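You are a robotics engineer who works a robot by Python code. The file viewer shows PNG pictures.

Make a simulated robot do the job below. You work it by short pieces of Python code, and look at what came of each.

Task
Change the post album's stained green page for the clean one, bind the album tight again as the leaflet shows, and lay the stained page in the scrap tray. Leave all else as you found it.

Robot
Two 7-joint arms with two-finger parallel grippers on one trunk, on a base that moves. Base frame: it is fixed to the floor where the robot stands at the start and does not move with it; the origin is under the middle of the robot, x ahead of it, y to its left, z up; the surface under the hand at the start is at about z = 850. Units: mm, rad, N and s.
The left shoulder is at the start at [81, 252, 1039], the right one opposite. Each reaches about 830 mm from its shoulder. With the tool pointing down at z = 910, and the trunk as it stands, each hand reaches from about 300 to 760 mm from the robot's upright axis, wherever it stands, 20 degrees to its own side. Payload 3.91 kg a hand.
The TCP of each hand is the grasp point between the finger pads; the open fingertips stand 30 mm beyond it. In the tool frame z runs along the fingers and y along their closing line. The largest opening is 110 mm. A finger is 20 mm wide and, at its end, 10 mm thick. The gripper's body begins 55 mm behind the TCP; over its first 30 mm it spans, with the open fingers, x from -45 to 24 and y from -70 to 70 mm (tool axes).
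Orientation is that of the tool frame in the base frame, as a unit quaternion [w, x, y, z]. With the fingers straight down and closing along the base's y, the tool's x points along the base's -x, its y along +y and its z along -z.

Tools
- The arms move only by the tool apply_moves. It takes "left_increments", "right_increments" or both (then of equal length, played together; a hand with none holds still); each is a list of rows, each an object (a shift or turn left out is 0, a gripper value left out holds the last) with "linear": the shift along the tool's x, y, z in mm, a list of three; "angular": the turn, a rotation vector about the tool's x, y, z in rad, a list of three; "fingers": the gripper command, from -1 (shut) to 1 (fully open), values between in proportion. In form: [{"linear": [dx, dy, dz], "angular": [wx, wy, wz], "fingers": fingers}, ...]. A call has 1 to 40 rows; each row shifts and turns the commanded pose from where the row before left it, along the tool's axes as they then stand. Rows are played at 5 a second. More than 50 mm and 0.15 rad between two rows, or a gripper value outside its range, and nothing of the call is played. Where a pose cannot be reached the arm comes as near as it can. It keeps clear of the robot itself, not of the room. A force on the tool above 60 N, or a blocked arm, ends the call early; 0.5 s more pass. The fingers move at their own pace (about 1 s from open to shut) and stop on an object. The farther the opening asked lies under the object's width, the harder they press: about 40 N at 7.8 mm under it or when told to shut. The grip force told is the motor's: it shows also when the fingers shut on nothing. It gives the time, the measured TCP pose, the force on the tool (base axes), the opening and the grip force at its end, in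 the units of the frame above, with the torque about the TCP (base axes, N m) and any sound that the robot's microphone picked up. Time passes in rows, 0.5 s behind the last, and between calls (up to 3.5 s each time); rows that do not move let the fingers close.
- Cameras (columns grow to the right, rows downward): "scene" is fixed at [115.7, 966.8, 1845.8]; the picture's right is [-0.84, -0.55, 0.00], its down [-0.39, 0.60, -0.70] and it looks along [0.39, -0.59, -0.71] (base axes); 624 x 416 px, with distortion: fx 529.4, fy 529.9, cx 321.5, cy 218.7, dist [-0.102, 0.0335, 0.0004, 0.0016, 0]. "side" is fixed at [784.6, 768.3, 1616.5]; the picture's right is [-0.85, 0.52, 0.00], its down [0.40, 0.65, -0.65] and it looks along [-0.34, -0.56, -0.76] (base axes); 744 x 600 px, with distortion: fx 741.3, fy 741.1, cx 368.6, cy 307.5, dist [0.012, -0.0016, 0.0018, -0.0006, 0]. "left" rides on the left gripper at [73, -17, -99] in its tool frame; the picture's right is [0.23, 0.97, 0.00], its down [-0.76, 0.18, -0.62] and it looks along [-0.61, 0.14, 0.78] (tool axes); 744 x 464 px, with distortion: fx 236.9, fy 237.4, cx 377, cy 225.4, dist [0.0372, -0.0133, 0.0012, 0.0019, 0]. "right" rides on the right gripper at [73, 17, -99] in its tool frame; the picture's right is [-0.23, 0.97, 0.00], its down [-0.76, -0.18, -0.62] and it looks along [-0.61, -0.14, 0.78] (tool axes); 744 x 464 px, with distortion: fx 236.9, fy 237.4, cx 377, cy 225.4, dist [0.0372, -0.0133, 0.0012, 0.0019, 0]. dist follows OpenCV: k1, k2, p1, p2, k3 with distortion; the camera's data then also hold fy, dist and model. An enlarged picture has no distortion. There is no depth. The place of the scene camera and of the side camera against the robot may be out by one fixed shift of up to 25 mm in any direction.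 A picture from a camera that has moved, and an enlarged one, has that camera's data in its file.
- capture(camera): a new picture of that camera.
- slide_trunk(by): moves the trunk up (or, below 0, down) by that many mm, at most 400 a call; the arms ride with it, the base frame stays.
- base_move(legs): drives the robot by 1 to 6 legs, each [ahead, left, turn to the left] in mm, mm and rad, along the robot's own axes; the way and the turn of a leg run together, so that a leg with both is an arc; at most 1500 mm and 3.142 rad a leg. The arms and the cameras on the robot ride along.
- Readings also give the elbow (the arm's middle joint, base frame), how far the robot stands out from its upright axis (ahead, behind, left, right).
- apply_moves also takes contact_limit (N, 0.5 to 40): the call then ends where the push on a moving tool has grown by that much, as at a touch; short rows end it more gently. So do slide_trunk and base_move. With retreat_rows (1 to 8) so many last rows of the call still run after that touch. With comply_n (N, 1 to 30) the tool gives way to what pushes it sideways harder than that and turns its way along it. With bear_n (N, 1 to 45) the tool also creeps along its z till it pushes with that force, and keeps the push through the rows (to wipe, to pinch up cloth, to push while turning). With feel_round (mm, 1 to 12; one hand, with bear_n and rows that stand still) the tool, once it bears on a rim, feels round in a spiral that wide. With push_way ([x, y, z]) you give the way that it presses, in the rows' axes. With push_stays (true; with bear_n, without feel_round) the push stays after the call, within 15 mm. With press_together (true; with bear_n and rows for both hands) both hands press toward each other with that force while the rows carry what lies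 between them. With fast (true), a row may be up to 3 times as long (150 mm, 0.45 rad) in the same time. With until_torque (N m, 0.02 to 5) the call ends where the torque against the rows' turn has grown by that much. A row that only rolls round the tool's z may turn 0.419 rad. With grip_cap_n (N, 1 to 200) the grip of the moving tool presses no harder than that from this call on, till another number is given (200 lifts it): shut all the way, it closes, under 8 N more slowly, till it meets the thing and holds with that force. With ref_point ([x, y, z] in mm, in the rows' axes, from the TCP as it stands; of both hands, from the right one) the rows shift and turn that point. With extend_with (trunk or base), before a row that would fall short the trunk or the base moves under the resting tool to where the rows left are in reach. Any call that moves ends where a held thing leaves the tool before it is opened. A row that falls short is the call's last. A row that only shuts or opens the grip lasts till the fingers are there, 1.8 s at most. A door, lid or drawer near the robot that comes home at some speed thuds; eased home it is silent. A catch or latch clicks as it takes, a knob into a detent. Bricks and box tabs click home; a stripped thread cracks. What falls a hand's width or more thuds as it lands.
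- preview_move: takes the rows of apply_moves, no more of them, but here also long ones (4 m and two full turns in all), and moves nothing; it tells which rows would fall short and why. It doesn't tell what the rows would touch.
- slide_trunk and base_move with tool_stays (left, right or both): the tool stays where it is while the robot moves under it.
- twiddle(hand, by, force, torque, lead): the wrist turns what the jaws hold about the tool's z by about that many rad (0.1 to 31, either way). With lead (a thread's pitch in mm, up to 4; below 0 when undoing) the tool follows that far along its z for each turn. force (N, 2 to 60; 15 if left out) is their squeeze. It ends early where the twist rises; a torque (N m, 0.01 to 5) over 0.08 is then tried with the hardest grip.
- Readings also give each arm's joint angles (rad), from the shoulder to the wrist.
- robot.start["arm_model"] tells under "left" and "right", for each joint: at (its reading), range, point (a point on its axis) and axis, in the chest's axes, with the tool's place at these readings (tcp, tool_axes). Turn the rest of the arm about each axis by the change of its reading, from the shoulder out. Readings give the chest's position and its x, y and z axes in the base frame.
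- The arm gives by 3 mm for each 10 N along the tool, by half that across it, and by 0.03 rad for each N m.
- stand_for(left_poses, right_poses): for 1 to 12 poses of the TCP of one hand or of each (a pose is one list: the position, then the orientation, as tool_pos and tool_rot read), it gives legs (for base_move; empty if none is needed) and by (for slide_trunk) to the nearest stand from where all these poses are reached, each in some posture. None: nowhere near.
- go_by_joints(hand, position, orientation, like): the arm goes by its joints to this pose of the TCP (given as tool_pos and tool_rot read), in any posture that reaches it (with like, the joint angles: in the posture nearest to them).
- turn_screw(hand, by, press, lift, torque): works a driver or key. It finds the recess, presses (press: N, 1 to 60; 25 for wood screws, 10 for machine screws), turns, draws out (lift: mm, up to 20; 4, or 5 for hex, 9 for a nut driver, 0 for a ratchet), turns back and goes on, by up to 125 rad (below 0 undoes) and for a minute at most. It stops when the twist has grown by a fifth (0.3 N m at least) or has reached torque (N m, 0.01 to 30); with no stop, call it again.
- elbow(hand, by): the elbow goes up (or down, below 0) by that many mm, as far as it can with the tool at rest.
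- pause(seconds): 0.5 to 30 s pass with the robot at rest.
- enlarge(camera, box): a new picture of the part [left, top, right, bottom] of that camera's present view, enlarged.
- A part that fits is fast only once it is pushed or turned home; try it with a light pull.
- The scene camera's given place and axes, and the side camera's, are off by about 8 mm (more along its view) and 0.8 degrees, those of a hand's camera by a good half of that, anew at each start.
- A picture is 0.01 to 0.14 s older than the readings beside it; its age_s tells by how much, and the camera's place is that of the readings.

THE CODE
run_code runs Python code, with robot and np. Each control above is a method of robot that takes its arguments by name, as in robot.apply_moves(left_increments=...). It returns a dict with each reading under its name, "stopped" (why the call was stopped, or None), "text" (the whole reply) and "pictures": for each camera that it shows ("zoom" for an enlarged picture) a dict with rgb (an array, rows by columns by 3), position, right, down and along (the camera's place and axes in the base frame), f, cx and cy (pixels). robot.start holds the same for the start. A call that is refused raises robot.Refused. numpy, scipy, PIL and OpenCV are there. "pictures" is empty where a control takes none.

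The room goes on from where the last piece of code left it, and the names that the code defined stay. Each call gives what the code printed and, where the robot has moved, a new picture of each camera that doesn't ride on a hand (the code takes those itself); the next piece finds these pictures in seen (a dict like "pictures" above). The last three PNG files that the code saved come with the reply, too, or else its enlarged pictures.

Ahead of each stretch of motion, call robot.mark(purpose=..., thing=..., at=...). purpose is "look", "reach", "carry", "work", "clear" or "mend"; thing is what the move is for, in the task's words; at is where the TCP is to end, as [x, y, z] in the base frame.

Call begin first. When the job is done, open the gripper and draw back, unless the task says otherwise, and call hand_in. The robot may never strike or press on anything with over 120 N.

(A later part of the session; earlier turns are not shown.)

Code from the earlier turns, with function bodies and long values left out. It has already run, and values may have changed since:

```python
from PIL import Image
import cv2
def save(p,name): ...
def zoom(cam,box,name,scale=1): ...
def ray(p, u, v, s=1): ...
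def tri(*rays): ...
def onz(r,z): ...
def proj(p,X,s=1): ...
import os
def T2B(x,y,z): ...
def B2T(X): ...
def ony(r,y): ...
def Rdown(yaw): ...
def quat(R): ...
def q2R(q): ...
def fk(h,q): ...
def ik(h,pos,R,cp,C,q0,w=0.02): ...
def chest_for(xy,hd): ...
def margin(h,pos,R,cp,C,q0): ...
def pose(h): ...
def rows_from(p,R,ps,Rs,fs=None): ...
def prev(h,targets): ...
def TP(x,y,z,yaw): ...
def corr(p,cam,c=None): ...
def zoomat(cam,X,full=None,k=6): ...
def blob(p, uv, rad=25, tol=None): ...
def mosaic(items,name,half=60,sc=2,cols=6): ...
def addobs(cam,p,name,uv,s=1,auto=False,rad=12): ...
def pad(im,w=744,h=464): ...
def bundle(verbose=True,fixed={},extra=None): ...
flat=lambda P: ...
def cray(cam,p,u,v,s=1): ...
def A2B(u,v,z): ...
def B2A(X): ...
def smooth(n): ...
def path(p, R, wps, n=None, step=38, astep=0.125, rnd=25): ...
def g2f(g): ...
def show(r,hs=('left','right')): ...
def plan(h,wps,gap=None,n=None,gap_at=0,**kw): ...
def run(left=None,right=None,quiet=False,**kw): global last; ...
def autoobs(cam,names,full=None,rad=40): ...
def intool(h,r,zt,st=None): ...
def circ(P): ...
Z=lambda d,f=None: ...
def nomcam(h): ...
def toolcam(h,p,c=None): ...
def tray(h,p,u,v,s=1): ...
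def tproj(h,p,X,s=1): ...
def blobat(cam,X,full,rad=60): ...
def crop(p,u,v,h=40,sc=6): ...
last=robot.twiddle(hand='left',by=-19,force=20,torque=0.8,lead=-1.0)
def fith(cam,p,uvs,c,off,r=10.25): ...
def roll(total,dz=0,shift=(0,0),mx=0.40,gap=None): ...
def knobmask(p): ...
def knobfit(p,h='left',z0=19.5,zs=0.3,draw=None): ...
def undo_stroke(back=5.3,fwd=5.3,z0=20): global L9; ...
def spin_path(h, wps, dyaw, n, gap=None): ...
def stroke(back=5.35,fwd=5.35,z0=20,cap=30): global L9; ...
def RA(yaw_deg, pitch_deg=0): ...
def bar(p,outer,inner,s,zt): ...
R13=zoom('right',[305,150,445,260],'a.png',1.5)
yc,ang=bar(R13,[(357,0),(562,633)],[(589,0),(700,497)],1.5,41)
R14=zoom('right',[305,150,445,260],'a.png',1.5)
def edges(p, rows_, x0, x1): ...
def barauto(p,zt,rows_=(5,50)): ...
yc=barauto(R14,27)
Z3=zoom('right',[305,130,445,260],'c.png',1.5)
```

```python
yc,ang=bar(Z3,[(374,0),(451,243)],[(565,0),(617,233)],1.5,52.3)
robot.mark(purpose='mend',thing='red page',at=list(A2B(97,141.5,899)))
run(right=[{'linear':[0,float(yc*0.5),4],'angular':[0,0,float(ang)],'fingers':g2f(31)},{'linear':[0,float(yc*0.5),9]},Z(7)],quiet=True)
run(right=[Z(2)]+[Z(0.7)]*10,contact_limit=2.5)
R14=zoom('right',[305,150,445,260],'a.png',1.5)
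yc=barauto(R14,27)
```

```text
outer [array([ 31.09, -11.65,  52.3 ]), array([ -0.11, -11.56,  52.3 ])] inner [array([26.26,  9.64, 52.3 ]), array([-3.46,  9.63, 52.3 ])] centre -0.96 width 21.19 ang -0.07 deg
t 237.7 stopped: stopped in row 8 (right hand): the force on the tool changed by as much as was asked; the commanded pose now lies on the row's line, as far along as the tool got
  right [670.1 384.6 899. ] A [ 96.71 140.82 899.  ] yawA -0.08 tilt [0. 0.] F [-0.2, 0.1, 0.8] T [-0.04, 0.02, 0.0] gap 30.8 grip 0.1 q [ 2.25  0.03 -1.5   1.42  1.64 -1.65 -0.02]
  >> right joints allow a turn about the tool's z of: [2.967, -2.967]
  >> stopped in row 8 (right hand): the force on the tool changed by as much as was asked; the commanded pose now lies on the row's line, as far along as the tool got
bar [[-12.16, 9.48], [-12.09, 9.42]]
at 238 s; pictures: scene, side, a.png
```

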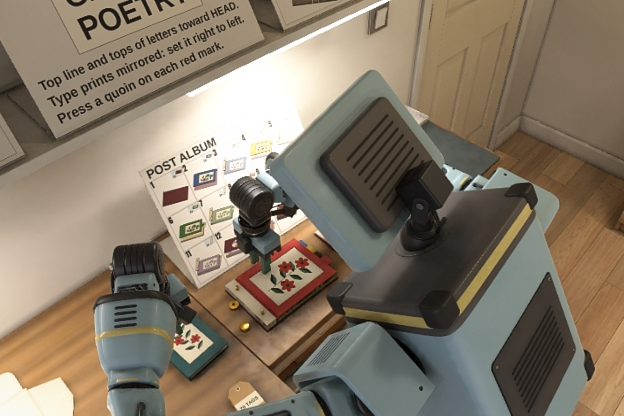

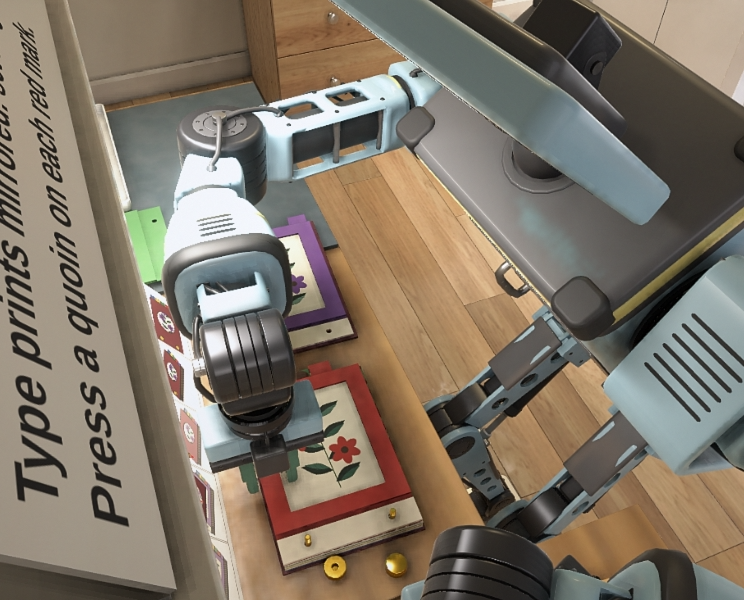

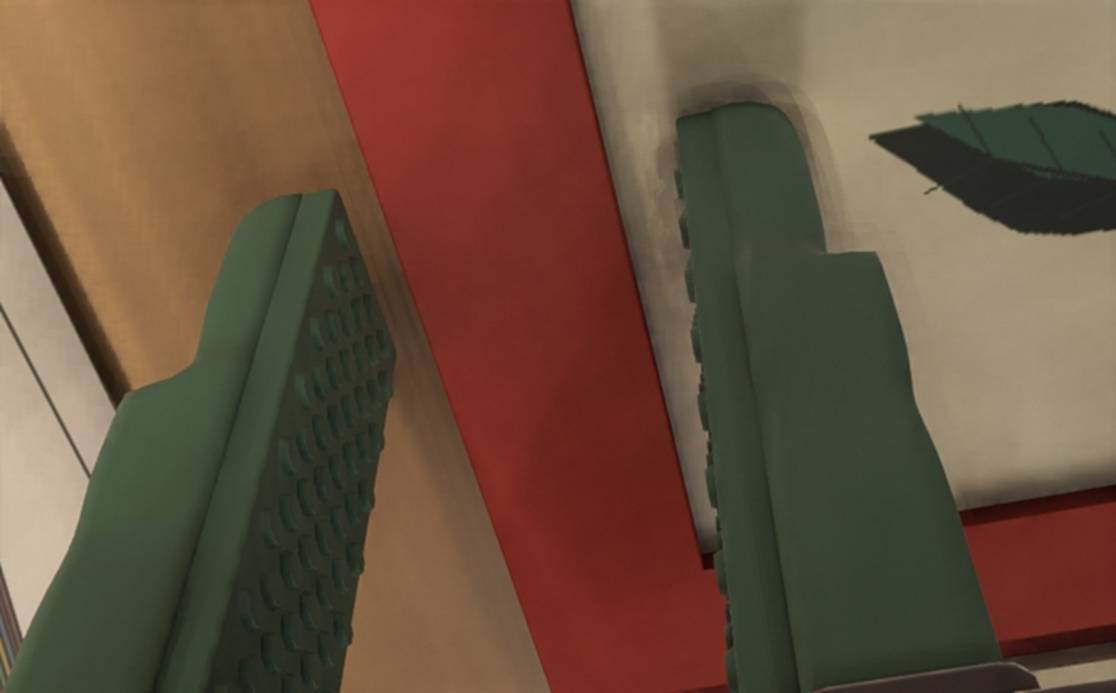

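```python
run(right=[{'linear':[0,-0.6,0],'fingers':g2f(24)},{'fingers':g2f(14)},{}])
R15=zoom('right',[305,150,445,260],'t.png',1); os.remove('t.png')
robot.mark(purpose='carry',thing='red page with its spacer',at=list(A2B(364,130,894)))
run(right=[Z(-1),Z(-2),Z(-3),Z(-3),Z(-3)],contact_limit=2.5)
R16=zoom('right',[305,150,445,260],'t.png',1); os.remove('t.png')
Image.fromarray(np.hstack([R15['rgb'],R16['rgb']])).save('a.png')
Z1=zoom('scene',[215,225,355,335],'b.png',2)
```

```text
t 238.7 stopped: None
  right [671.9 383.5 899.3] A [ 97.39 142.82 899.3 ] yawA -0.08 tilt [0. 0.] F [1.2, 0.3, 0.8] T [0.01, -0.03, -0.02] gap 20.8 grip 31.7 q [ 2.25  0.03 -1.5   1.42  1.64 -1.65 -0.03]
  >> right joints allow a turn about the tool's z of: [2.967, -2.967]
t 240.1 stopped: None
  right [672.4 384.1 912.1] A [ 96.69 143.17 912.1 ] yawA -0.08 tilt [0.07 0.09] F [-0.2, -0.2, -1.5] T [-0.03, -0.05, 0.02] gap 20.8 grip 31.7 q [ 2.26  0.02 -1.49  1.41  1.66 -1.67 -0.03]
  >> right joints allow a turn about the tool's z of: [2.967, -2.967]
at 240 s; pictures: scene, side, a.png, b.png
```

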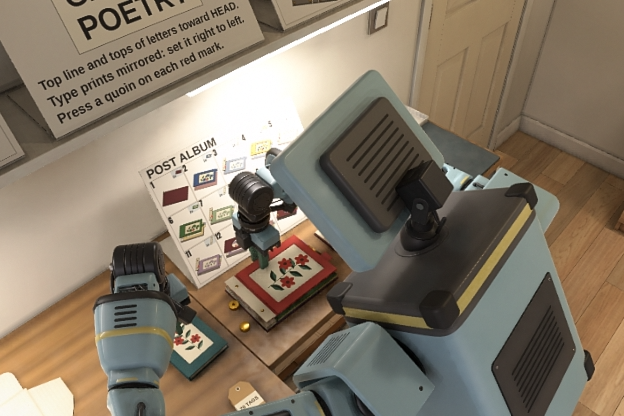

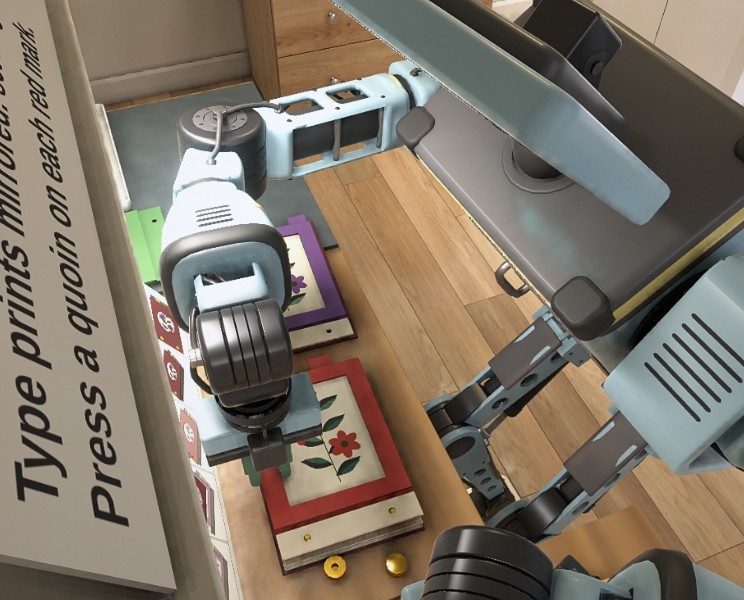

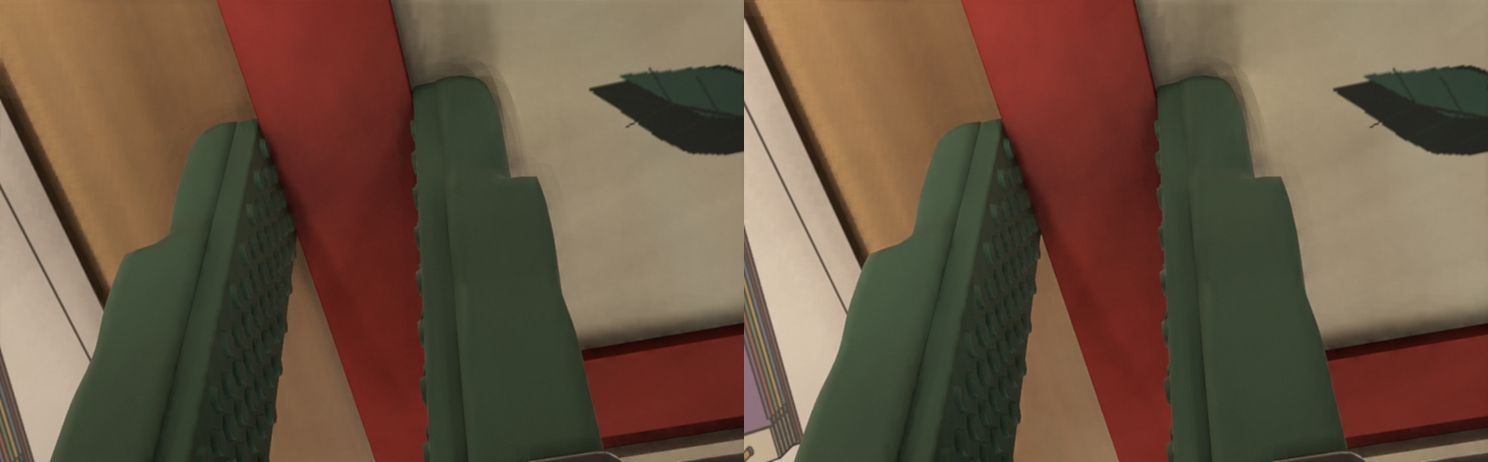

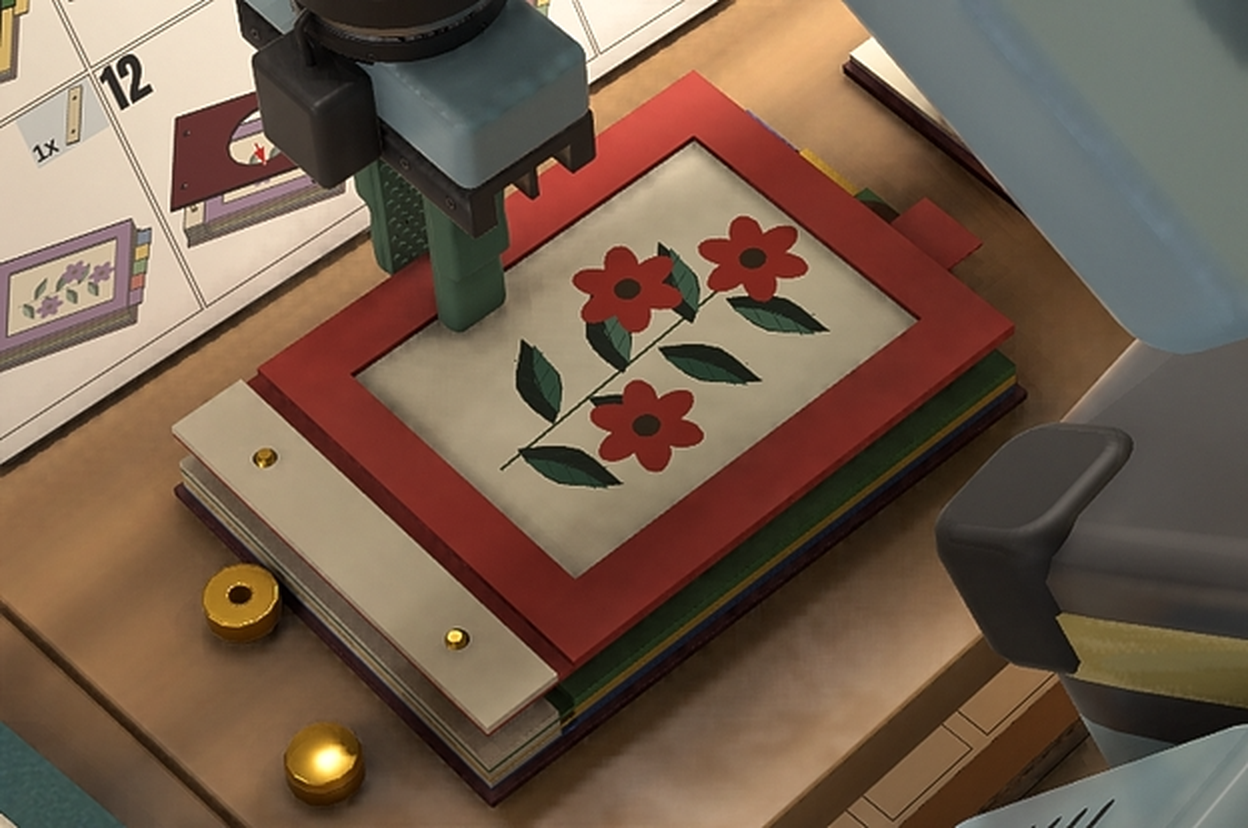

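```python
r=run(right=[Z(-3),Z(-4),Z(-4),Z(-1.5)],contact_limit=2.5); assert r['stopped'] is None and r['right_finger_gap']>19
rows=plan('right',[(A2B(132,142,924),RA(-0.4)),(A2B(333,131,913),RA(-0.6,2.2)),(A2B(363.5,130.5,899.5),RA(-0.6,2.5))],n=10,rnd=14)
r=run(right=rows); assert r['stopped'] is None and r['right_finger_gap']>19
run(right=[Z(1.5),Z(1.0)]+[Z(0.7)]*12,contact_limit=2)
Bc2=zoom('side',[195,210,385,400],'a.png',1.5)
R16=zoom('right',[305,150,445,260],'b.png',1)
```

```text
t 241.2 stopped: None
  right [670.5 383.6 924.8] A [ 97.6  141.43 924.8 ] yawA -0.08 tilt [0.07 0.09] F [-0.4, 1.3, -1.1] T [-0.01, -0.03, 0.01] gap 20.8 grip 31.5 q [ 2.28  0.02 -1.47  1.41  1.67 -1.69 -0.03]
  >> right joints allow a turn about the tool's z of: [2.967, -2.967]
t 243.3 stopped: stopped in row 9 (right hand): the held thing left the tool; the commanded pose is now the measured one
  right [616.6 194.3 910.5] A [294.12 130.63 910.5 ] yawA -0.65 tilt [1.29 0.14] F [0.7, -0.4, -0.3] T [-0.02, 0.03, 0.02] gap 14.0 grip 0.1 q [ 2.22  0.61 -1.45  1.98  1.68 -1.71 -0.03]
  >> right joints allow a turn about the tool's z of: [2.967, -2.967]
  >> stopped in row 9 (right hand): the held thing left the tool; the commanded pose is now the measured one
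Traceback (most recent call last):
  File "code65", line 3, in <module>
    r=run(right=rows); assert r['stopped'] is None and r['right_finger_gap']>19
                              ^^^^^^^^^^^^^^^^^^^^^^^^^^^^^^^^^^^^^^^^^^^^^^^^^
AssertionError
at 243 s; pictures: scene, side
```

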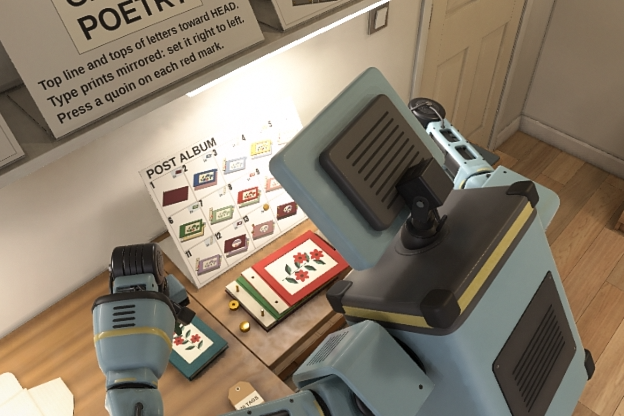

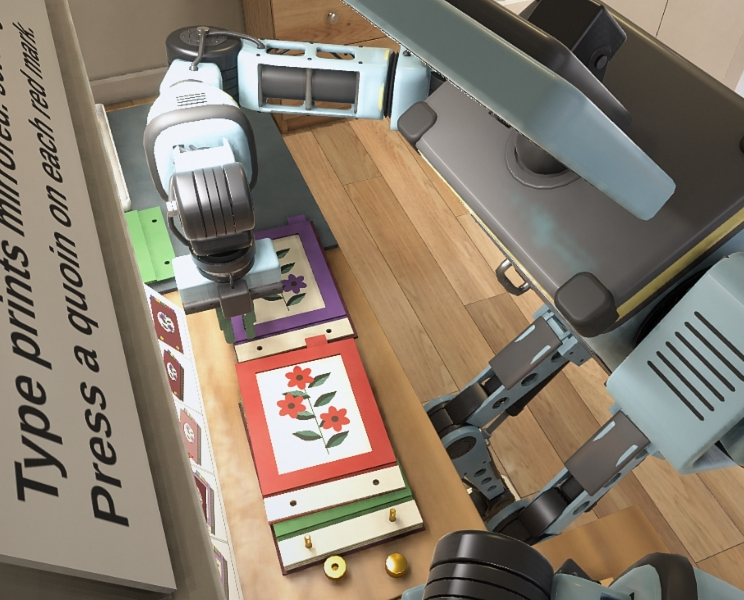

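```python
print(last['text'][-420:])
Bp5=zoom('side',[220,310,450,590],'a.png',2)
Z1=zoom('scene',[215,225,355,335],'b.png',2)
Z2=zoom('left',[0,0,200,190],'c.png',2)
```

```text
allow a turn about the tool's z of: [2.967, -2.967]
trunk travel left (down, up): [-299.0, 216.0]
robot x, y, heading: [171.0, 355.6, -0.076]
stands out: [516.0, 315.0, 617.0, 482.0]
chest position: [234.7, 351.9, 1050.6]
chest axes: [[0.8304, -0.0637, -0.5535], [0.0762, 0.9971, -0.0004], [0.5519, -0.0418, 0.8328]]
stopped in row 9 (right hand): the held thing left the tool; the commanded pose is now the measured one
at 243 s; pictures: a.png, b.png, c.png
```

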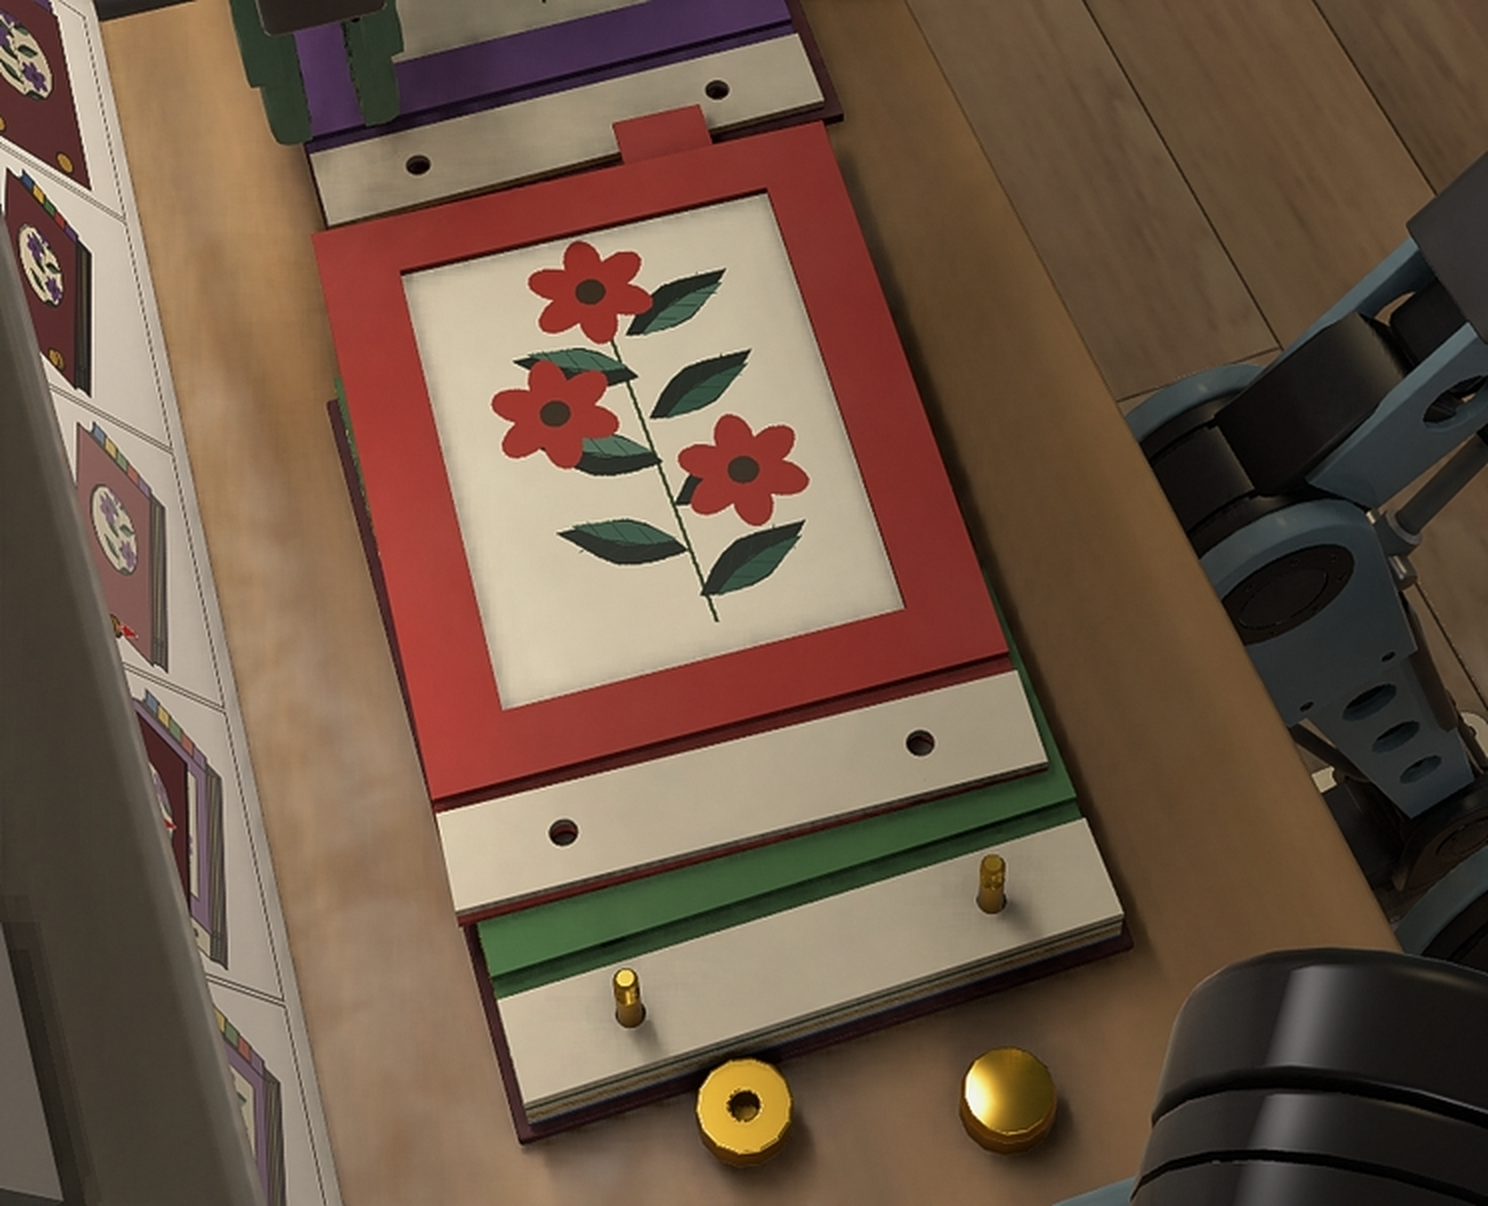

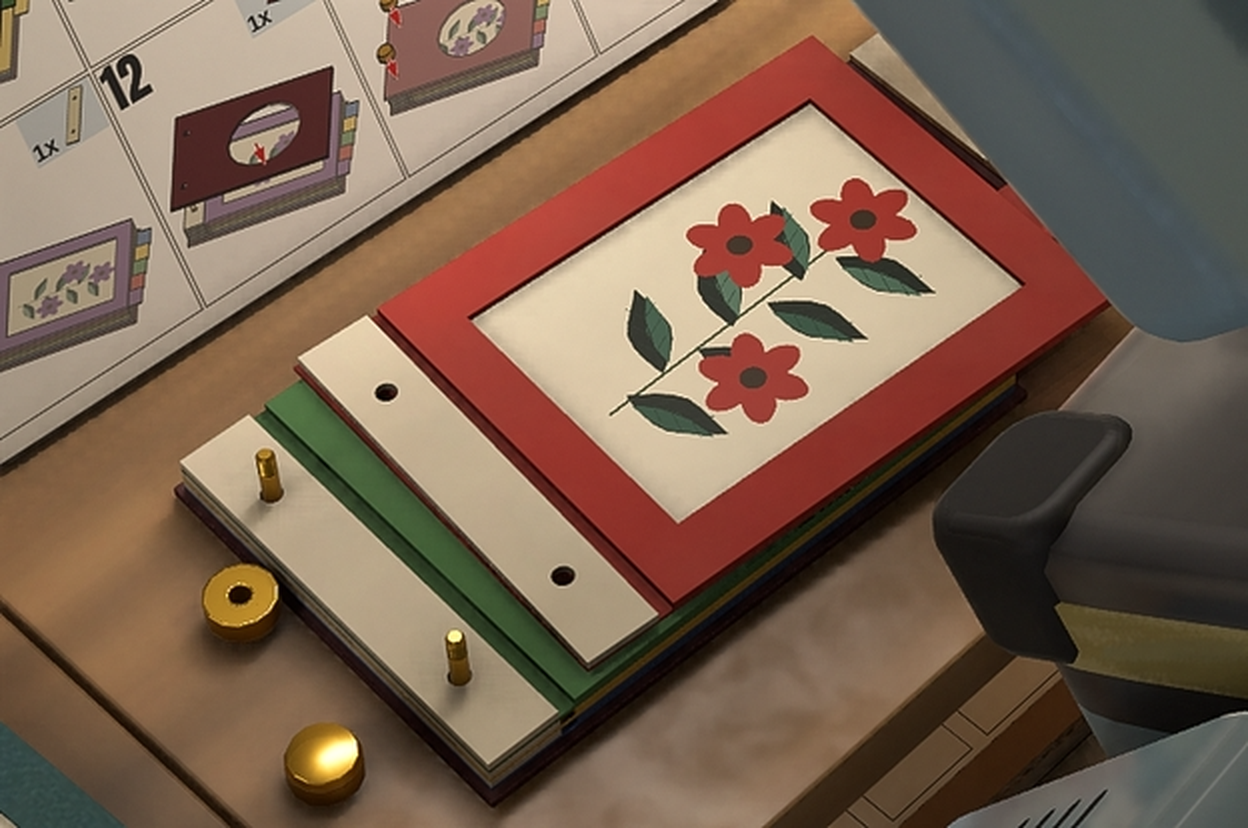

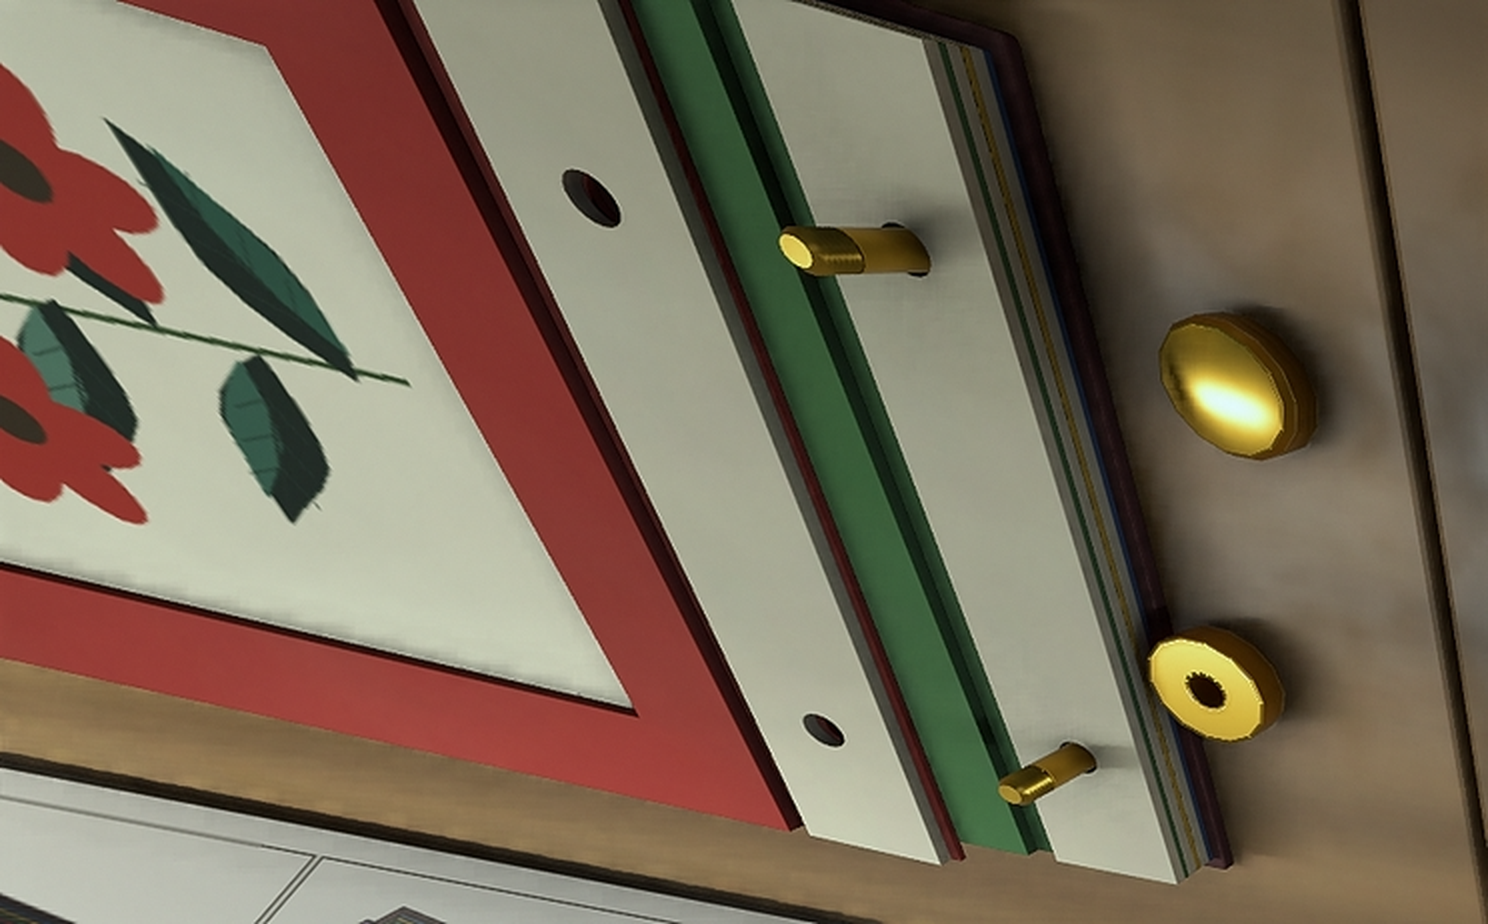

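```python
Q={k:B2A(onz(cray('side',Bp5,*uv,2),872.0)) for k,uv in dict(ft=(312,235),nt=(825,121),fn=(1010,653),ff=(433,800),wft=(400,270),wfs=(502,709),h_f=(563,832),h_n=(920,743)).items()}
for k,v in Q.items(): print(k,v)
dU=(Q['ft']-Q['ff'])[:2]; dU/=np.linalg.norm(dU); yaw=np.degrees(np.arctan2(dU[1],dU[0])); print(yaw)
g=Q['ff'][:2]+dU*(98-34.1)+np.array([dU[1],-dU[0]])*10.65; print(g)
robot.mark(purpose='mend',thing='red page',at=list(A2B(g[0],g[1],899)))
run(right=plan('right',[(A2B(270,133,920),RA(-1,0.5)),(A2B(g[0]+20,g[1],920),RA(yaw)),(A2B(g[0],g[1],911),RA(yaw))],gap=34,rnd=10,n=7))
R13=zoom('right',[305,150,445,260],'a.png',1.5)
```

```text
ft [257.69 146.81 872.  ]
nt [250.51  -1.15 872.  ]
fn [ 73.31   7.48 872.  ]
ff [ 80.72 154.84 872.  ]
wft [238.2  126.32 872.  ]
wfs [ 99.16 132.81 872.  ]
h_f [ 62.44 126.96 872.  ]
h_n [ 57.07  37.18 872.  ]
-2.5961905375597913
[144.07 141.3 ]
t 245.1 stopped: None
  right [662.1 339.4 912. ] A [142.56 142.99 912.  ] yawA -2.53 tilt [-0.01  0.16] F [-0.1, 1.0, -0.5] T [-0.03, 0.0, -0.03] gap 33.9 grip 0.0 q [ 2.23  0.16 -1.47  1.57  1.64 -1.69  0.04]
  >> right joints allow a turn about the tool's z of: [2.967, -2.967]
at 245 s; pictures: scene, side, a.png
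```

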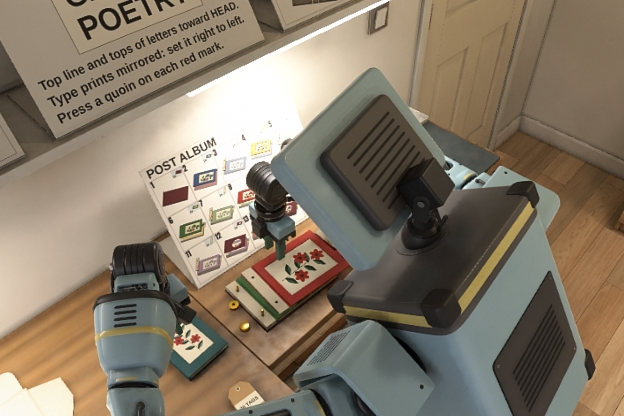

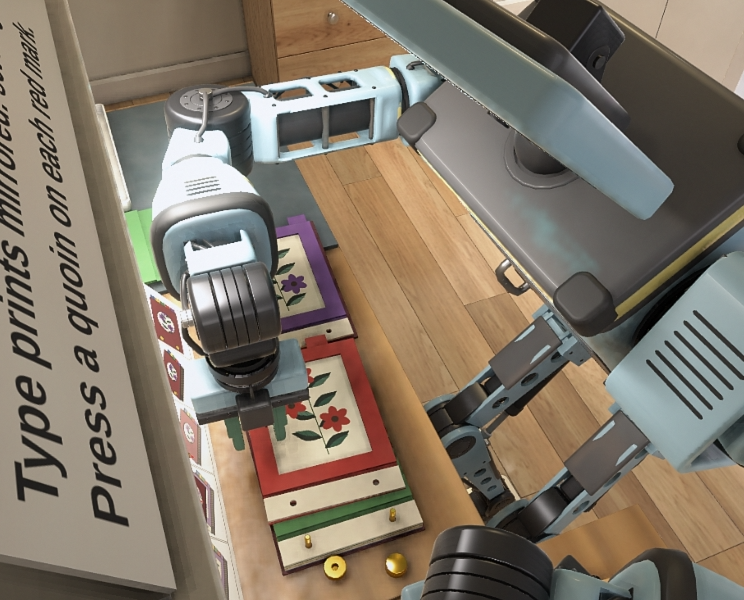

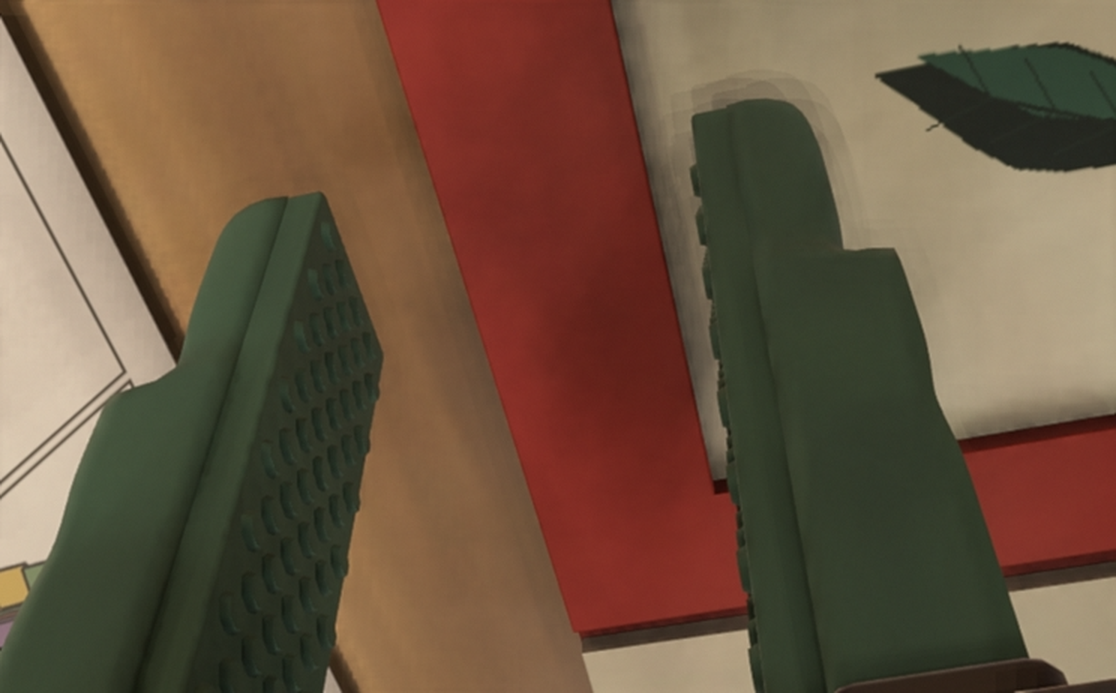

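```python
yc,ang=bar(R13,[(376,0),(575,631)],[(608,0),(714,493)],1.5,40.3)
run(right=[{'linear':[0,float(yc*0.6),5],'angular':[0,0,float(ang)],'fingers':g2f(30)},{'linear':[0,float(yc*0.4),4]},Z(1.5)]+[Z(0.7)]*9,contact_limit=2)
assert last['stopped'] and abs(pose('right')[0][2]-899)<2.3
R14=zoom('right',[305,150,445,260],'a.png',1); yc=barauto(R14,27); assert abs(yc)<2.5
run(right=[{'linear':[0,float(0.6*yc),0],'fingers':g2f(24)},{'fingers':-1.0}])
robot.mark(purpose='carry',thing='red page with its spacer',at=list(A2B(364,130,894)))
p,R=pose('right'); a_=B2A(p)
rows=plan('right',[(A2B(a_[0]+4,a_[1],905),R),(A2B(315,133,905),RA(-1,0.3)),(A2B(363.5,130.5,899.5),RA(-0.6,2.5))],n=11,rnd=4)
rows=[Z(-1.5)]+plan('right',[(A2B(a_[0]+3,a_[1],903.5),R),(A2B(315,133,903.5),RA(-1,0.3)),(A2B(363.5,130.5,898),RA(-0.6,2.5))],n=11,rnd=4)
r=run(right=rows); assert r['stopped'] is None and r['right_finger_gap']>19
run(right=[Z(1.2),Z(1.0)]+[Z(0.7)]*12,contact_limit=2)
Bc2=zoom('side',[195,210,385,400],'a.png',1.5)
R16=zoom('right',[305,150,445,260],'b.png',1)
```

```text
outer [array([22.67, -9.39, 40.3 ]), array([-61.77,  -9.41,  40.3 ])] inner [array([17.86, 11.83, 40.3 ]), array([-43.18,  11.69,  40.3 ])] centre 1.20 width 21.18 ang 0.07 deg
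t 247.1 stopped: stopped in row 8 (right hand): the force on the tool changed by as much as was asked; the commanded pose now lies on the row's line, as far along as the tool got
  right [658.9 338.5 899.4] A [144.14 140.07 899.4 ] yawA -2.53 tilt [-0.01  0.16] F [0.2, -0.1, 0.4] T [-0.03, 0.0, -0.01] gap 29.7 grip 0.0 q [ 2.23  0.17 -1.5   1.59  1.64 -1.66  0.04]
  >> right joints allow a turn about the tool's z of: [2.967, -2.967]
  >> stopped in row 8 (right hand): the force on the tool changed by as much as was asked; the commanded pose now lies on the row's line, as far along as the tool got
bar [[-11.53, 9.86], [-11.58, 9.8]]
t 248.1 stopped: None
  right [660.2 337.5 898.6] A [144.83 141.56 898.6 ] yawA -2.53 tilt [-0.01  0.16] F [-0.4, -0.2, 0.8] T [-0.01, -0.05, -0.01] gap 20.3 grip 39.6 q [ 2.23  0.17 -1.5   1.59  1.64 -1.66  0.04]
  >> right joints allow a turn about the tool's z of: [2.967, -2.967]
t 250.9 stopped: None
  right [598.9 129.4 898.2] A [361.33 127.69 898.2 ] yawA -0.65 tilt [2.36 0.01] F [0.2, 0.4, 0.0] T [-0.03, -0.03, 0.01] gap 20.3 grip 40.6 q [ 2.2   0.81 -1.45  2.09  1.67 -1.72 -0.12]
  >> right joints allow a turn about the tool's z of: [3.142, -2.793]
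t 253.0 stopped: stopped in row 8 (right hand): the force on the tool changed by as much as was asked; the commanded pose now lies on the row's line, as far along as the tool got
  right [600.2 127.6 895.4] A [362.8  129.35 895.4 ] yawA -0.58 tilt [2.68 0.04] F [0.4, 0.8, 0.8] T [-0.13, -0.04, 0.02] gap 20.3 grip 40.1 q [ 2.2   0.81 -1.46  2.09  1.66 -1.72 -0.12]
  >> right joints allow a turn about the tool's z of: [3.142, -2.793]
  >> stopped in row 8 (right hand): the force on the tool changed by as much as was asked; the commanded pose now lies on the row's line, as far along as the tool got
at 253 s; pictures: scene, side, a.png, b.png
```

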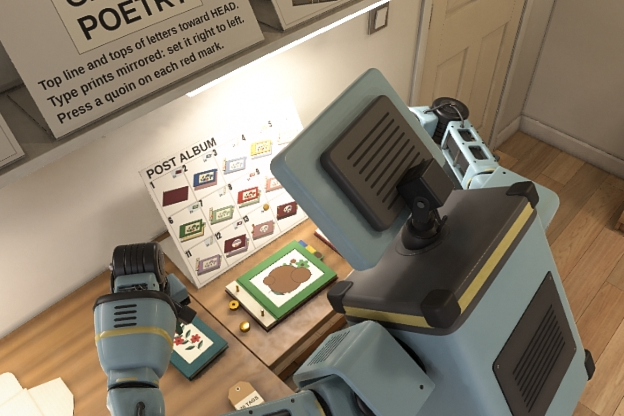

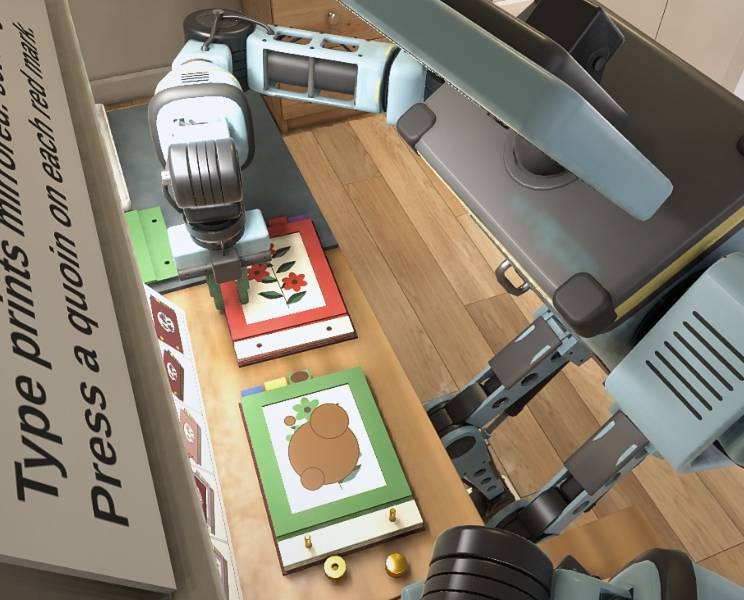

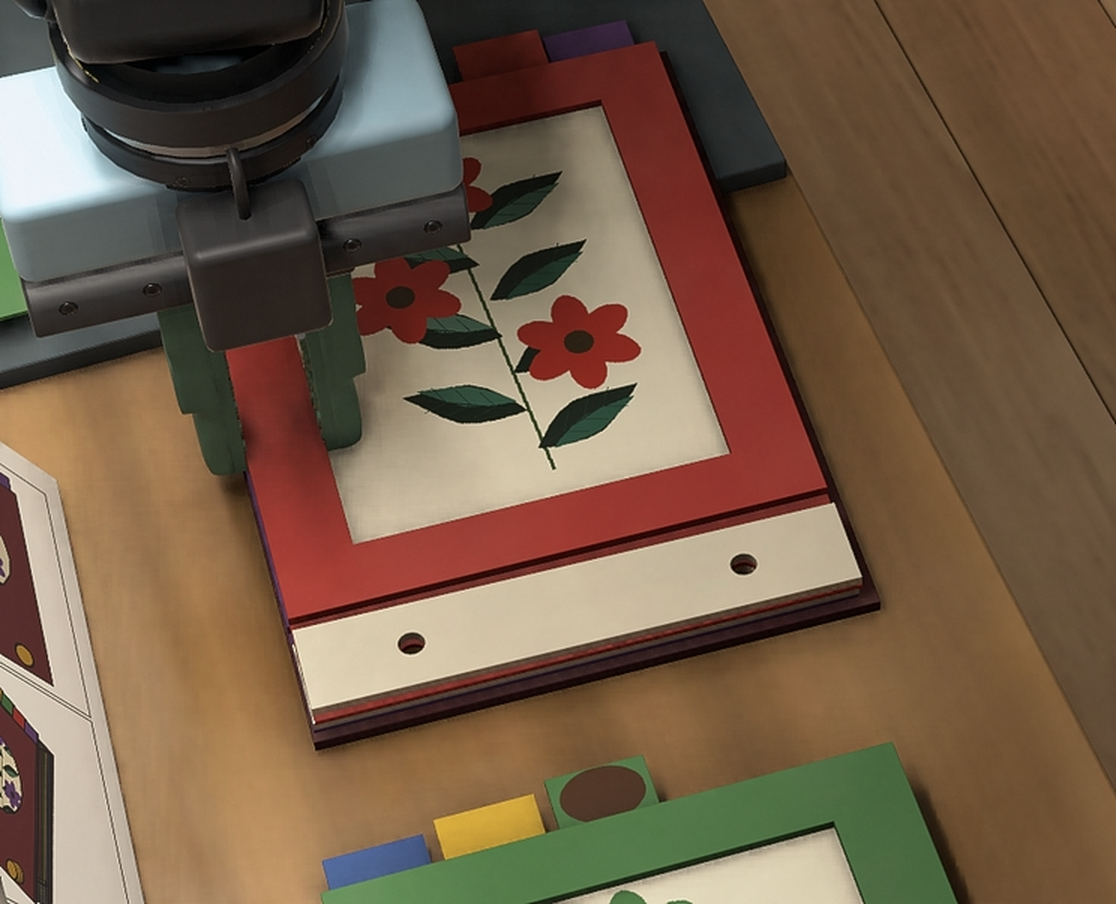

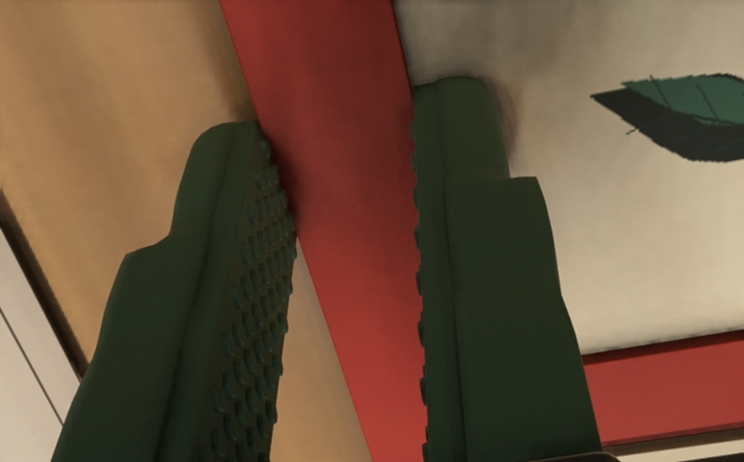

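```python
SR=pose('right')
robot.mark(purpose='clear',thing='red page',at=list(A2B(363,130,910)))
run(right=[Z(-0.4),{'fingers':g2f(30)},Z(-4)],quiet=True)
robot.mark(purpose='reach',thing='stained green page',at=list(A2B(98,140.8,895)))
run(right=plan('right',[(A2B(345,132,920),RA(-0.5,1.5)),(A2B(125,140.8,917),RA(-0.3)),(A2B(98,140.8,906),RA(-0.3))],gap=34,rnd=14,n=11))
R13=zoom('right',[305,150,445,260],'a.png',1.5)
Z1=zoom('scene',[215,225,355,335],'b.png',2)
```

```text
t 256.8 stopped: None
  right [670.4 382.5 907.5] A [ 98.69 141.58 907.5 ] yawA -0.33 tilt [-0.23 -0.11] F [-0.1, 0.4, -0.6] T [-0.01, 0.04, -0.02] gap 34.5 grip 0.0 q [ 2.22  0.03 -1.47  1.42  1.62 -1.68 -0.02]
  >> right joints allow a turn about the tool's z of: [2.967, -2.967]
at 257 s; pictures: scene, side, a.png, b.png
```

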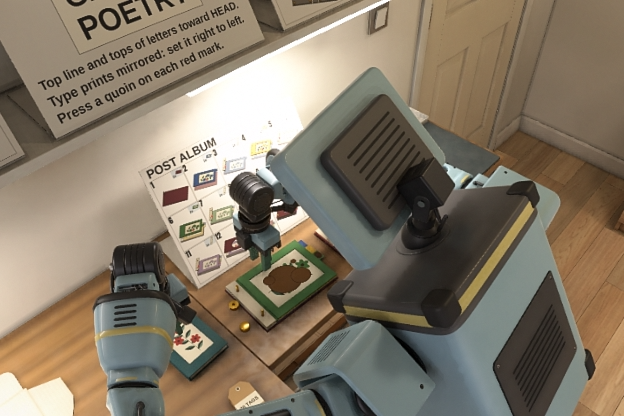

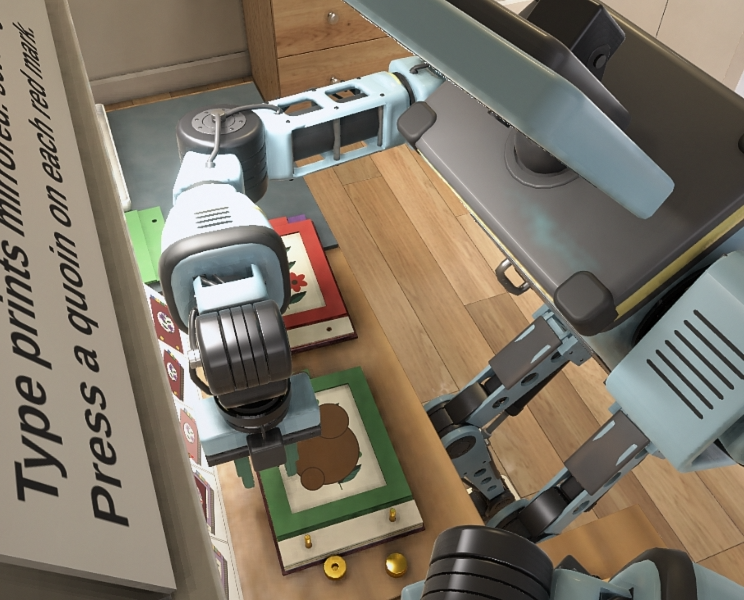

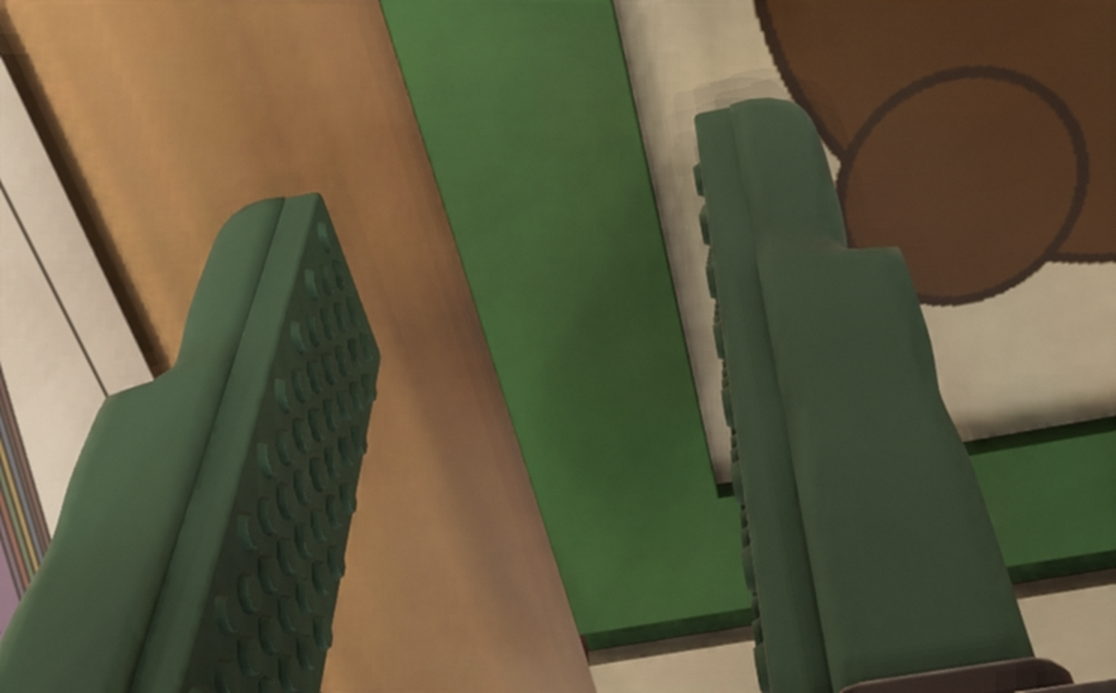

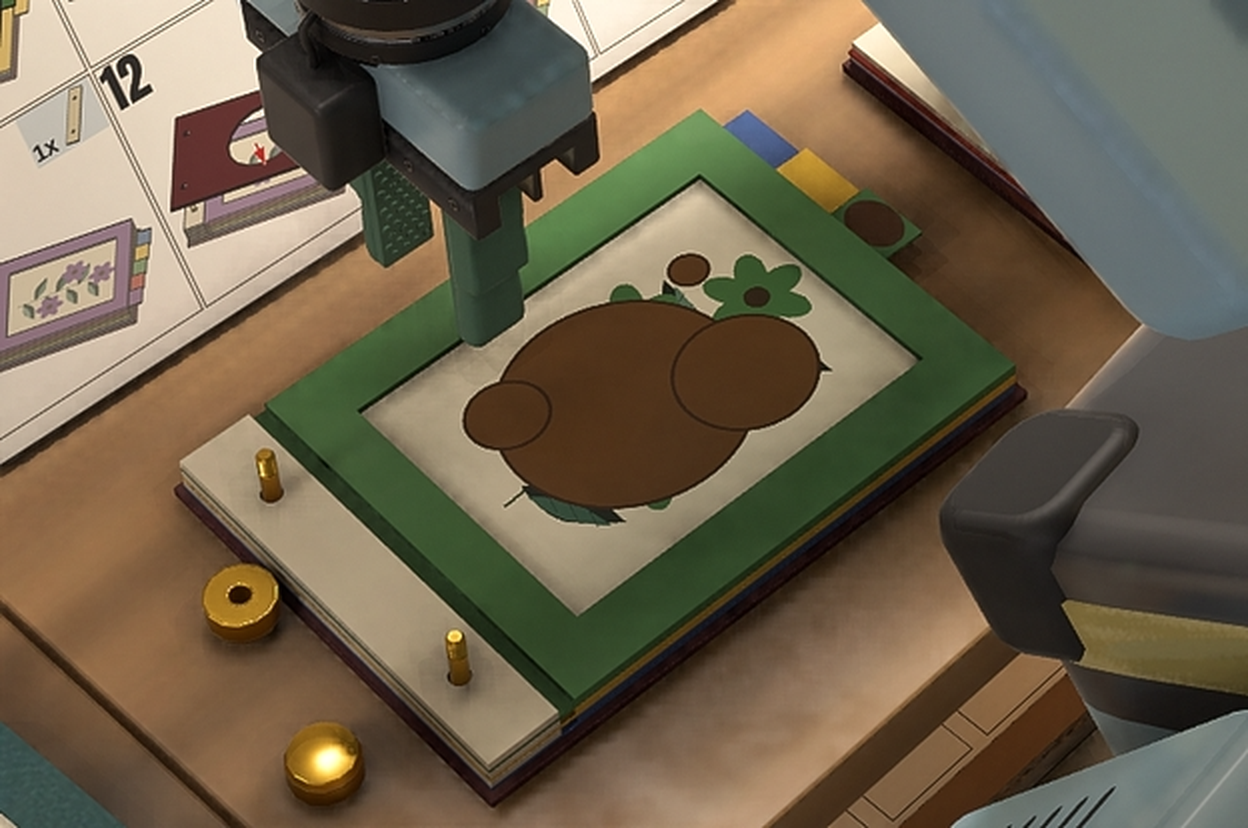

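```python
yc,ang=bar(R13,[(380,0),(581,634)],[(611,0),(718,497)],1.5,40.3)
run(right=[{'linear':[0,float(yc*0.6),5],'angular':[0,0,float(ang)],'fingers':g2f(30)},{'linear':[0,float(yc*0.4),4]},Z(1.5)]+[Z(0.7)]*9,contact_limit=2)
assert last['stopped'] and abs(pose('right')[0][2]-894.7)<2.3
R14=zoom('right',[305,150,445,260],'a.png',1); yc=barauto(R14,27); assert abs(yc)<2.5
run(right=[{'linear':[0,float(0.6*yc),0],'fingers':g2f(24)},{'fingers':-1.0}])
robot.mark(purpose='carry',thing='stained green page with its spacer',at=list(A2B(637,140,888)))
r=run(right=[Z(-1.5),Z(-3)]+[Z(-4)]*5+[Z(-3.5)],contact_limit=3)
Z1=zoom('scene',[215,225,355,335],'b.png',2)
R16=zoom('right',[305,150,445,260],'c.png',1)
```

```text
outer [array([22.58, -9.03, 40.3 ]), array([-62.46,  -8.78,  40.3 ])] inner [array([17.79, 12.1 , 40.3 ]), array([-43.88,  12.05,  40.3 ])] centre 1.56 width 21.05 ang -0.06 deg
t 259.1 stopped: stopped in row 9 (right hand): the force on the tool changed by as much as was asked; the commanded pose now lies on the row's line, as far along as the tool got
  right [670.8 382.7 894. ] A [ 98.41 141.92 894.  ] yawA -0.33 tilt [-0.23 -0.11] F [0.6, -0.8, 0.8] T [0.01, 0.05, -0.01] gap 30.4 grip 0.0 q [ 2.2   0.03 -1.49  1.42  1.6  -1.66 -0.02]
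  >> right joints allow a turn about the tool's z of: [2.967, -2.967]
  >> stopped in row 9 (right hand): the force on the tool changed by as much as was asked; the commanded pose now lies on the row's line, as far along as the tool got
bar [[-9.92, 11.6], [-9.92, 11.59]]
t 259.9 stopped: None
  right [668.3 383.2 894. ] A [ 98.47 139.37 894.  ] yawA -0.33 tilt [-0.23 -0.11] F [-0.1, 0.4, 2.1] T [0.0, -0.01, 0.01] gap 20.5 grip 39.8 q [ 2.2   0.03 -1.49  1.43  1.6  -1.66 -0.02]
  >> right joints allow a turn about the tool's z of: [2.967, -2.967]
t 262.0 stopped: None
  right [670.5 383.6 923.4] A [ 97.6  141.43 923.4 ] yawA -0.33 tilt [-0.16 -0.02] F [-1.0, -0.4, -0.7] T [0.01, -0.03, 0.0] gap 20.5 grip 40.2 q [ 2.24  0.02 -1.45  1.4   1.63 -1.71 -0.02]
  >> right joints allow a turn about the tool's z of: [2.967, -2.967]
at 262 s; pictures: scene, side, a.png, b.png, c.png
```

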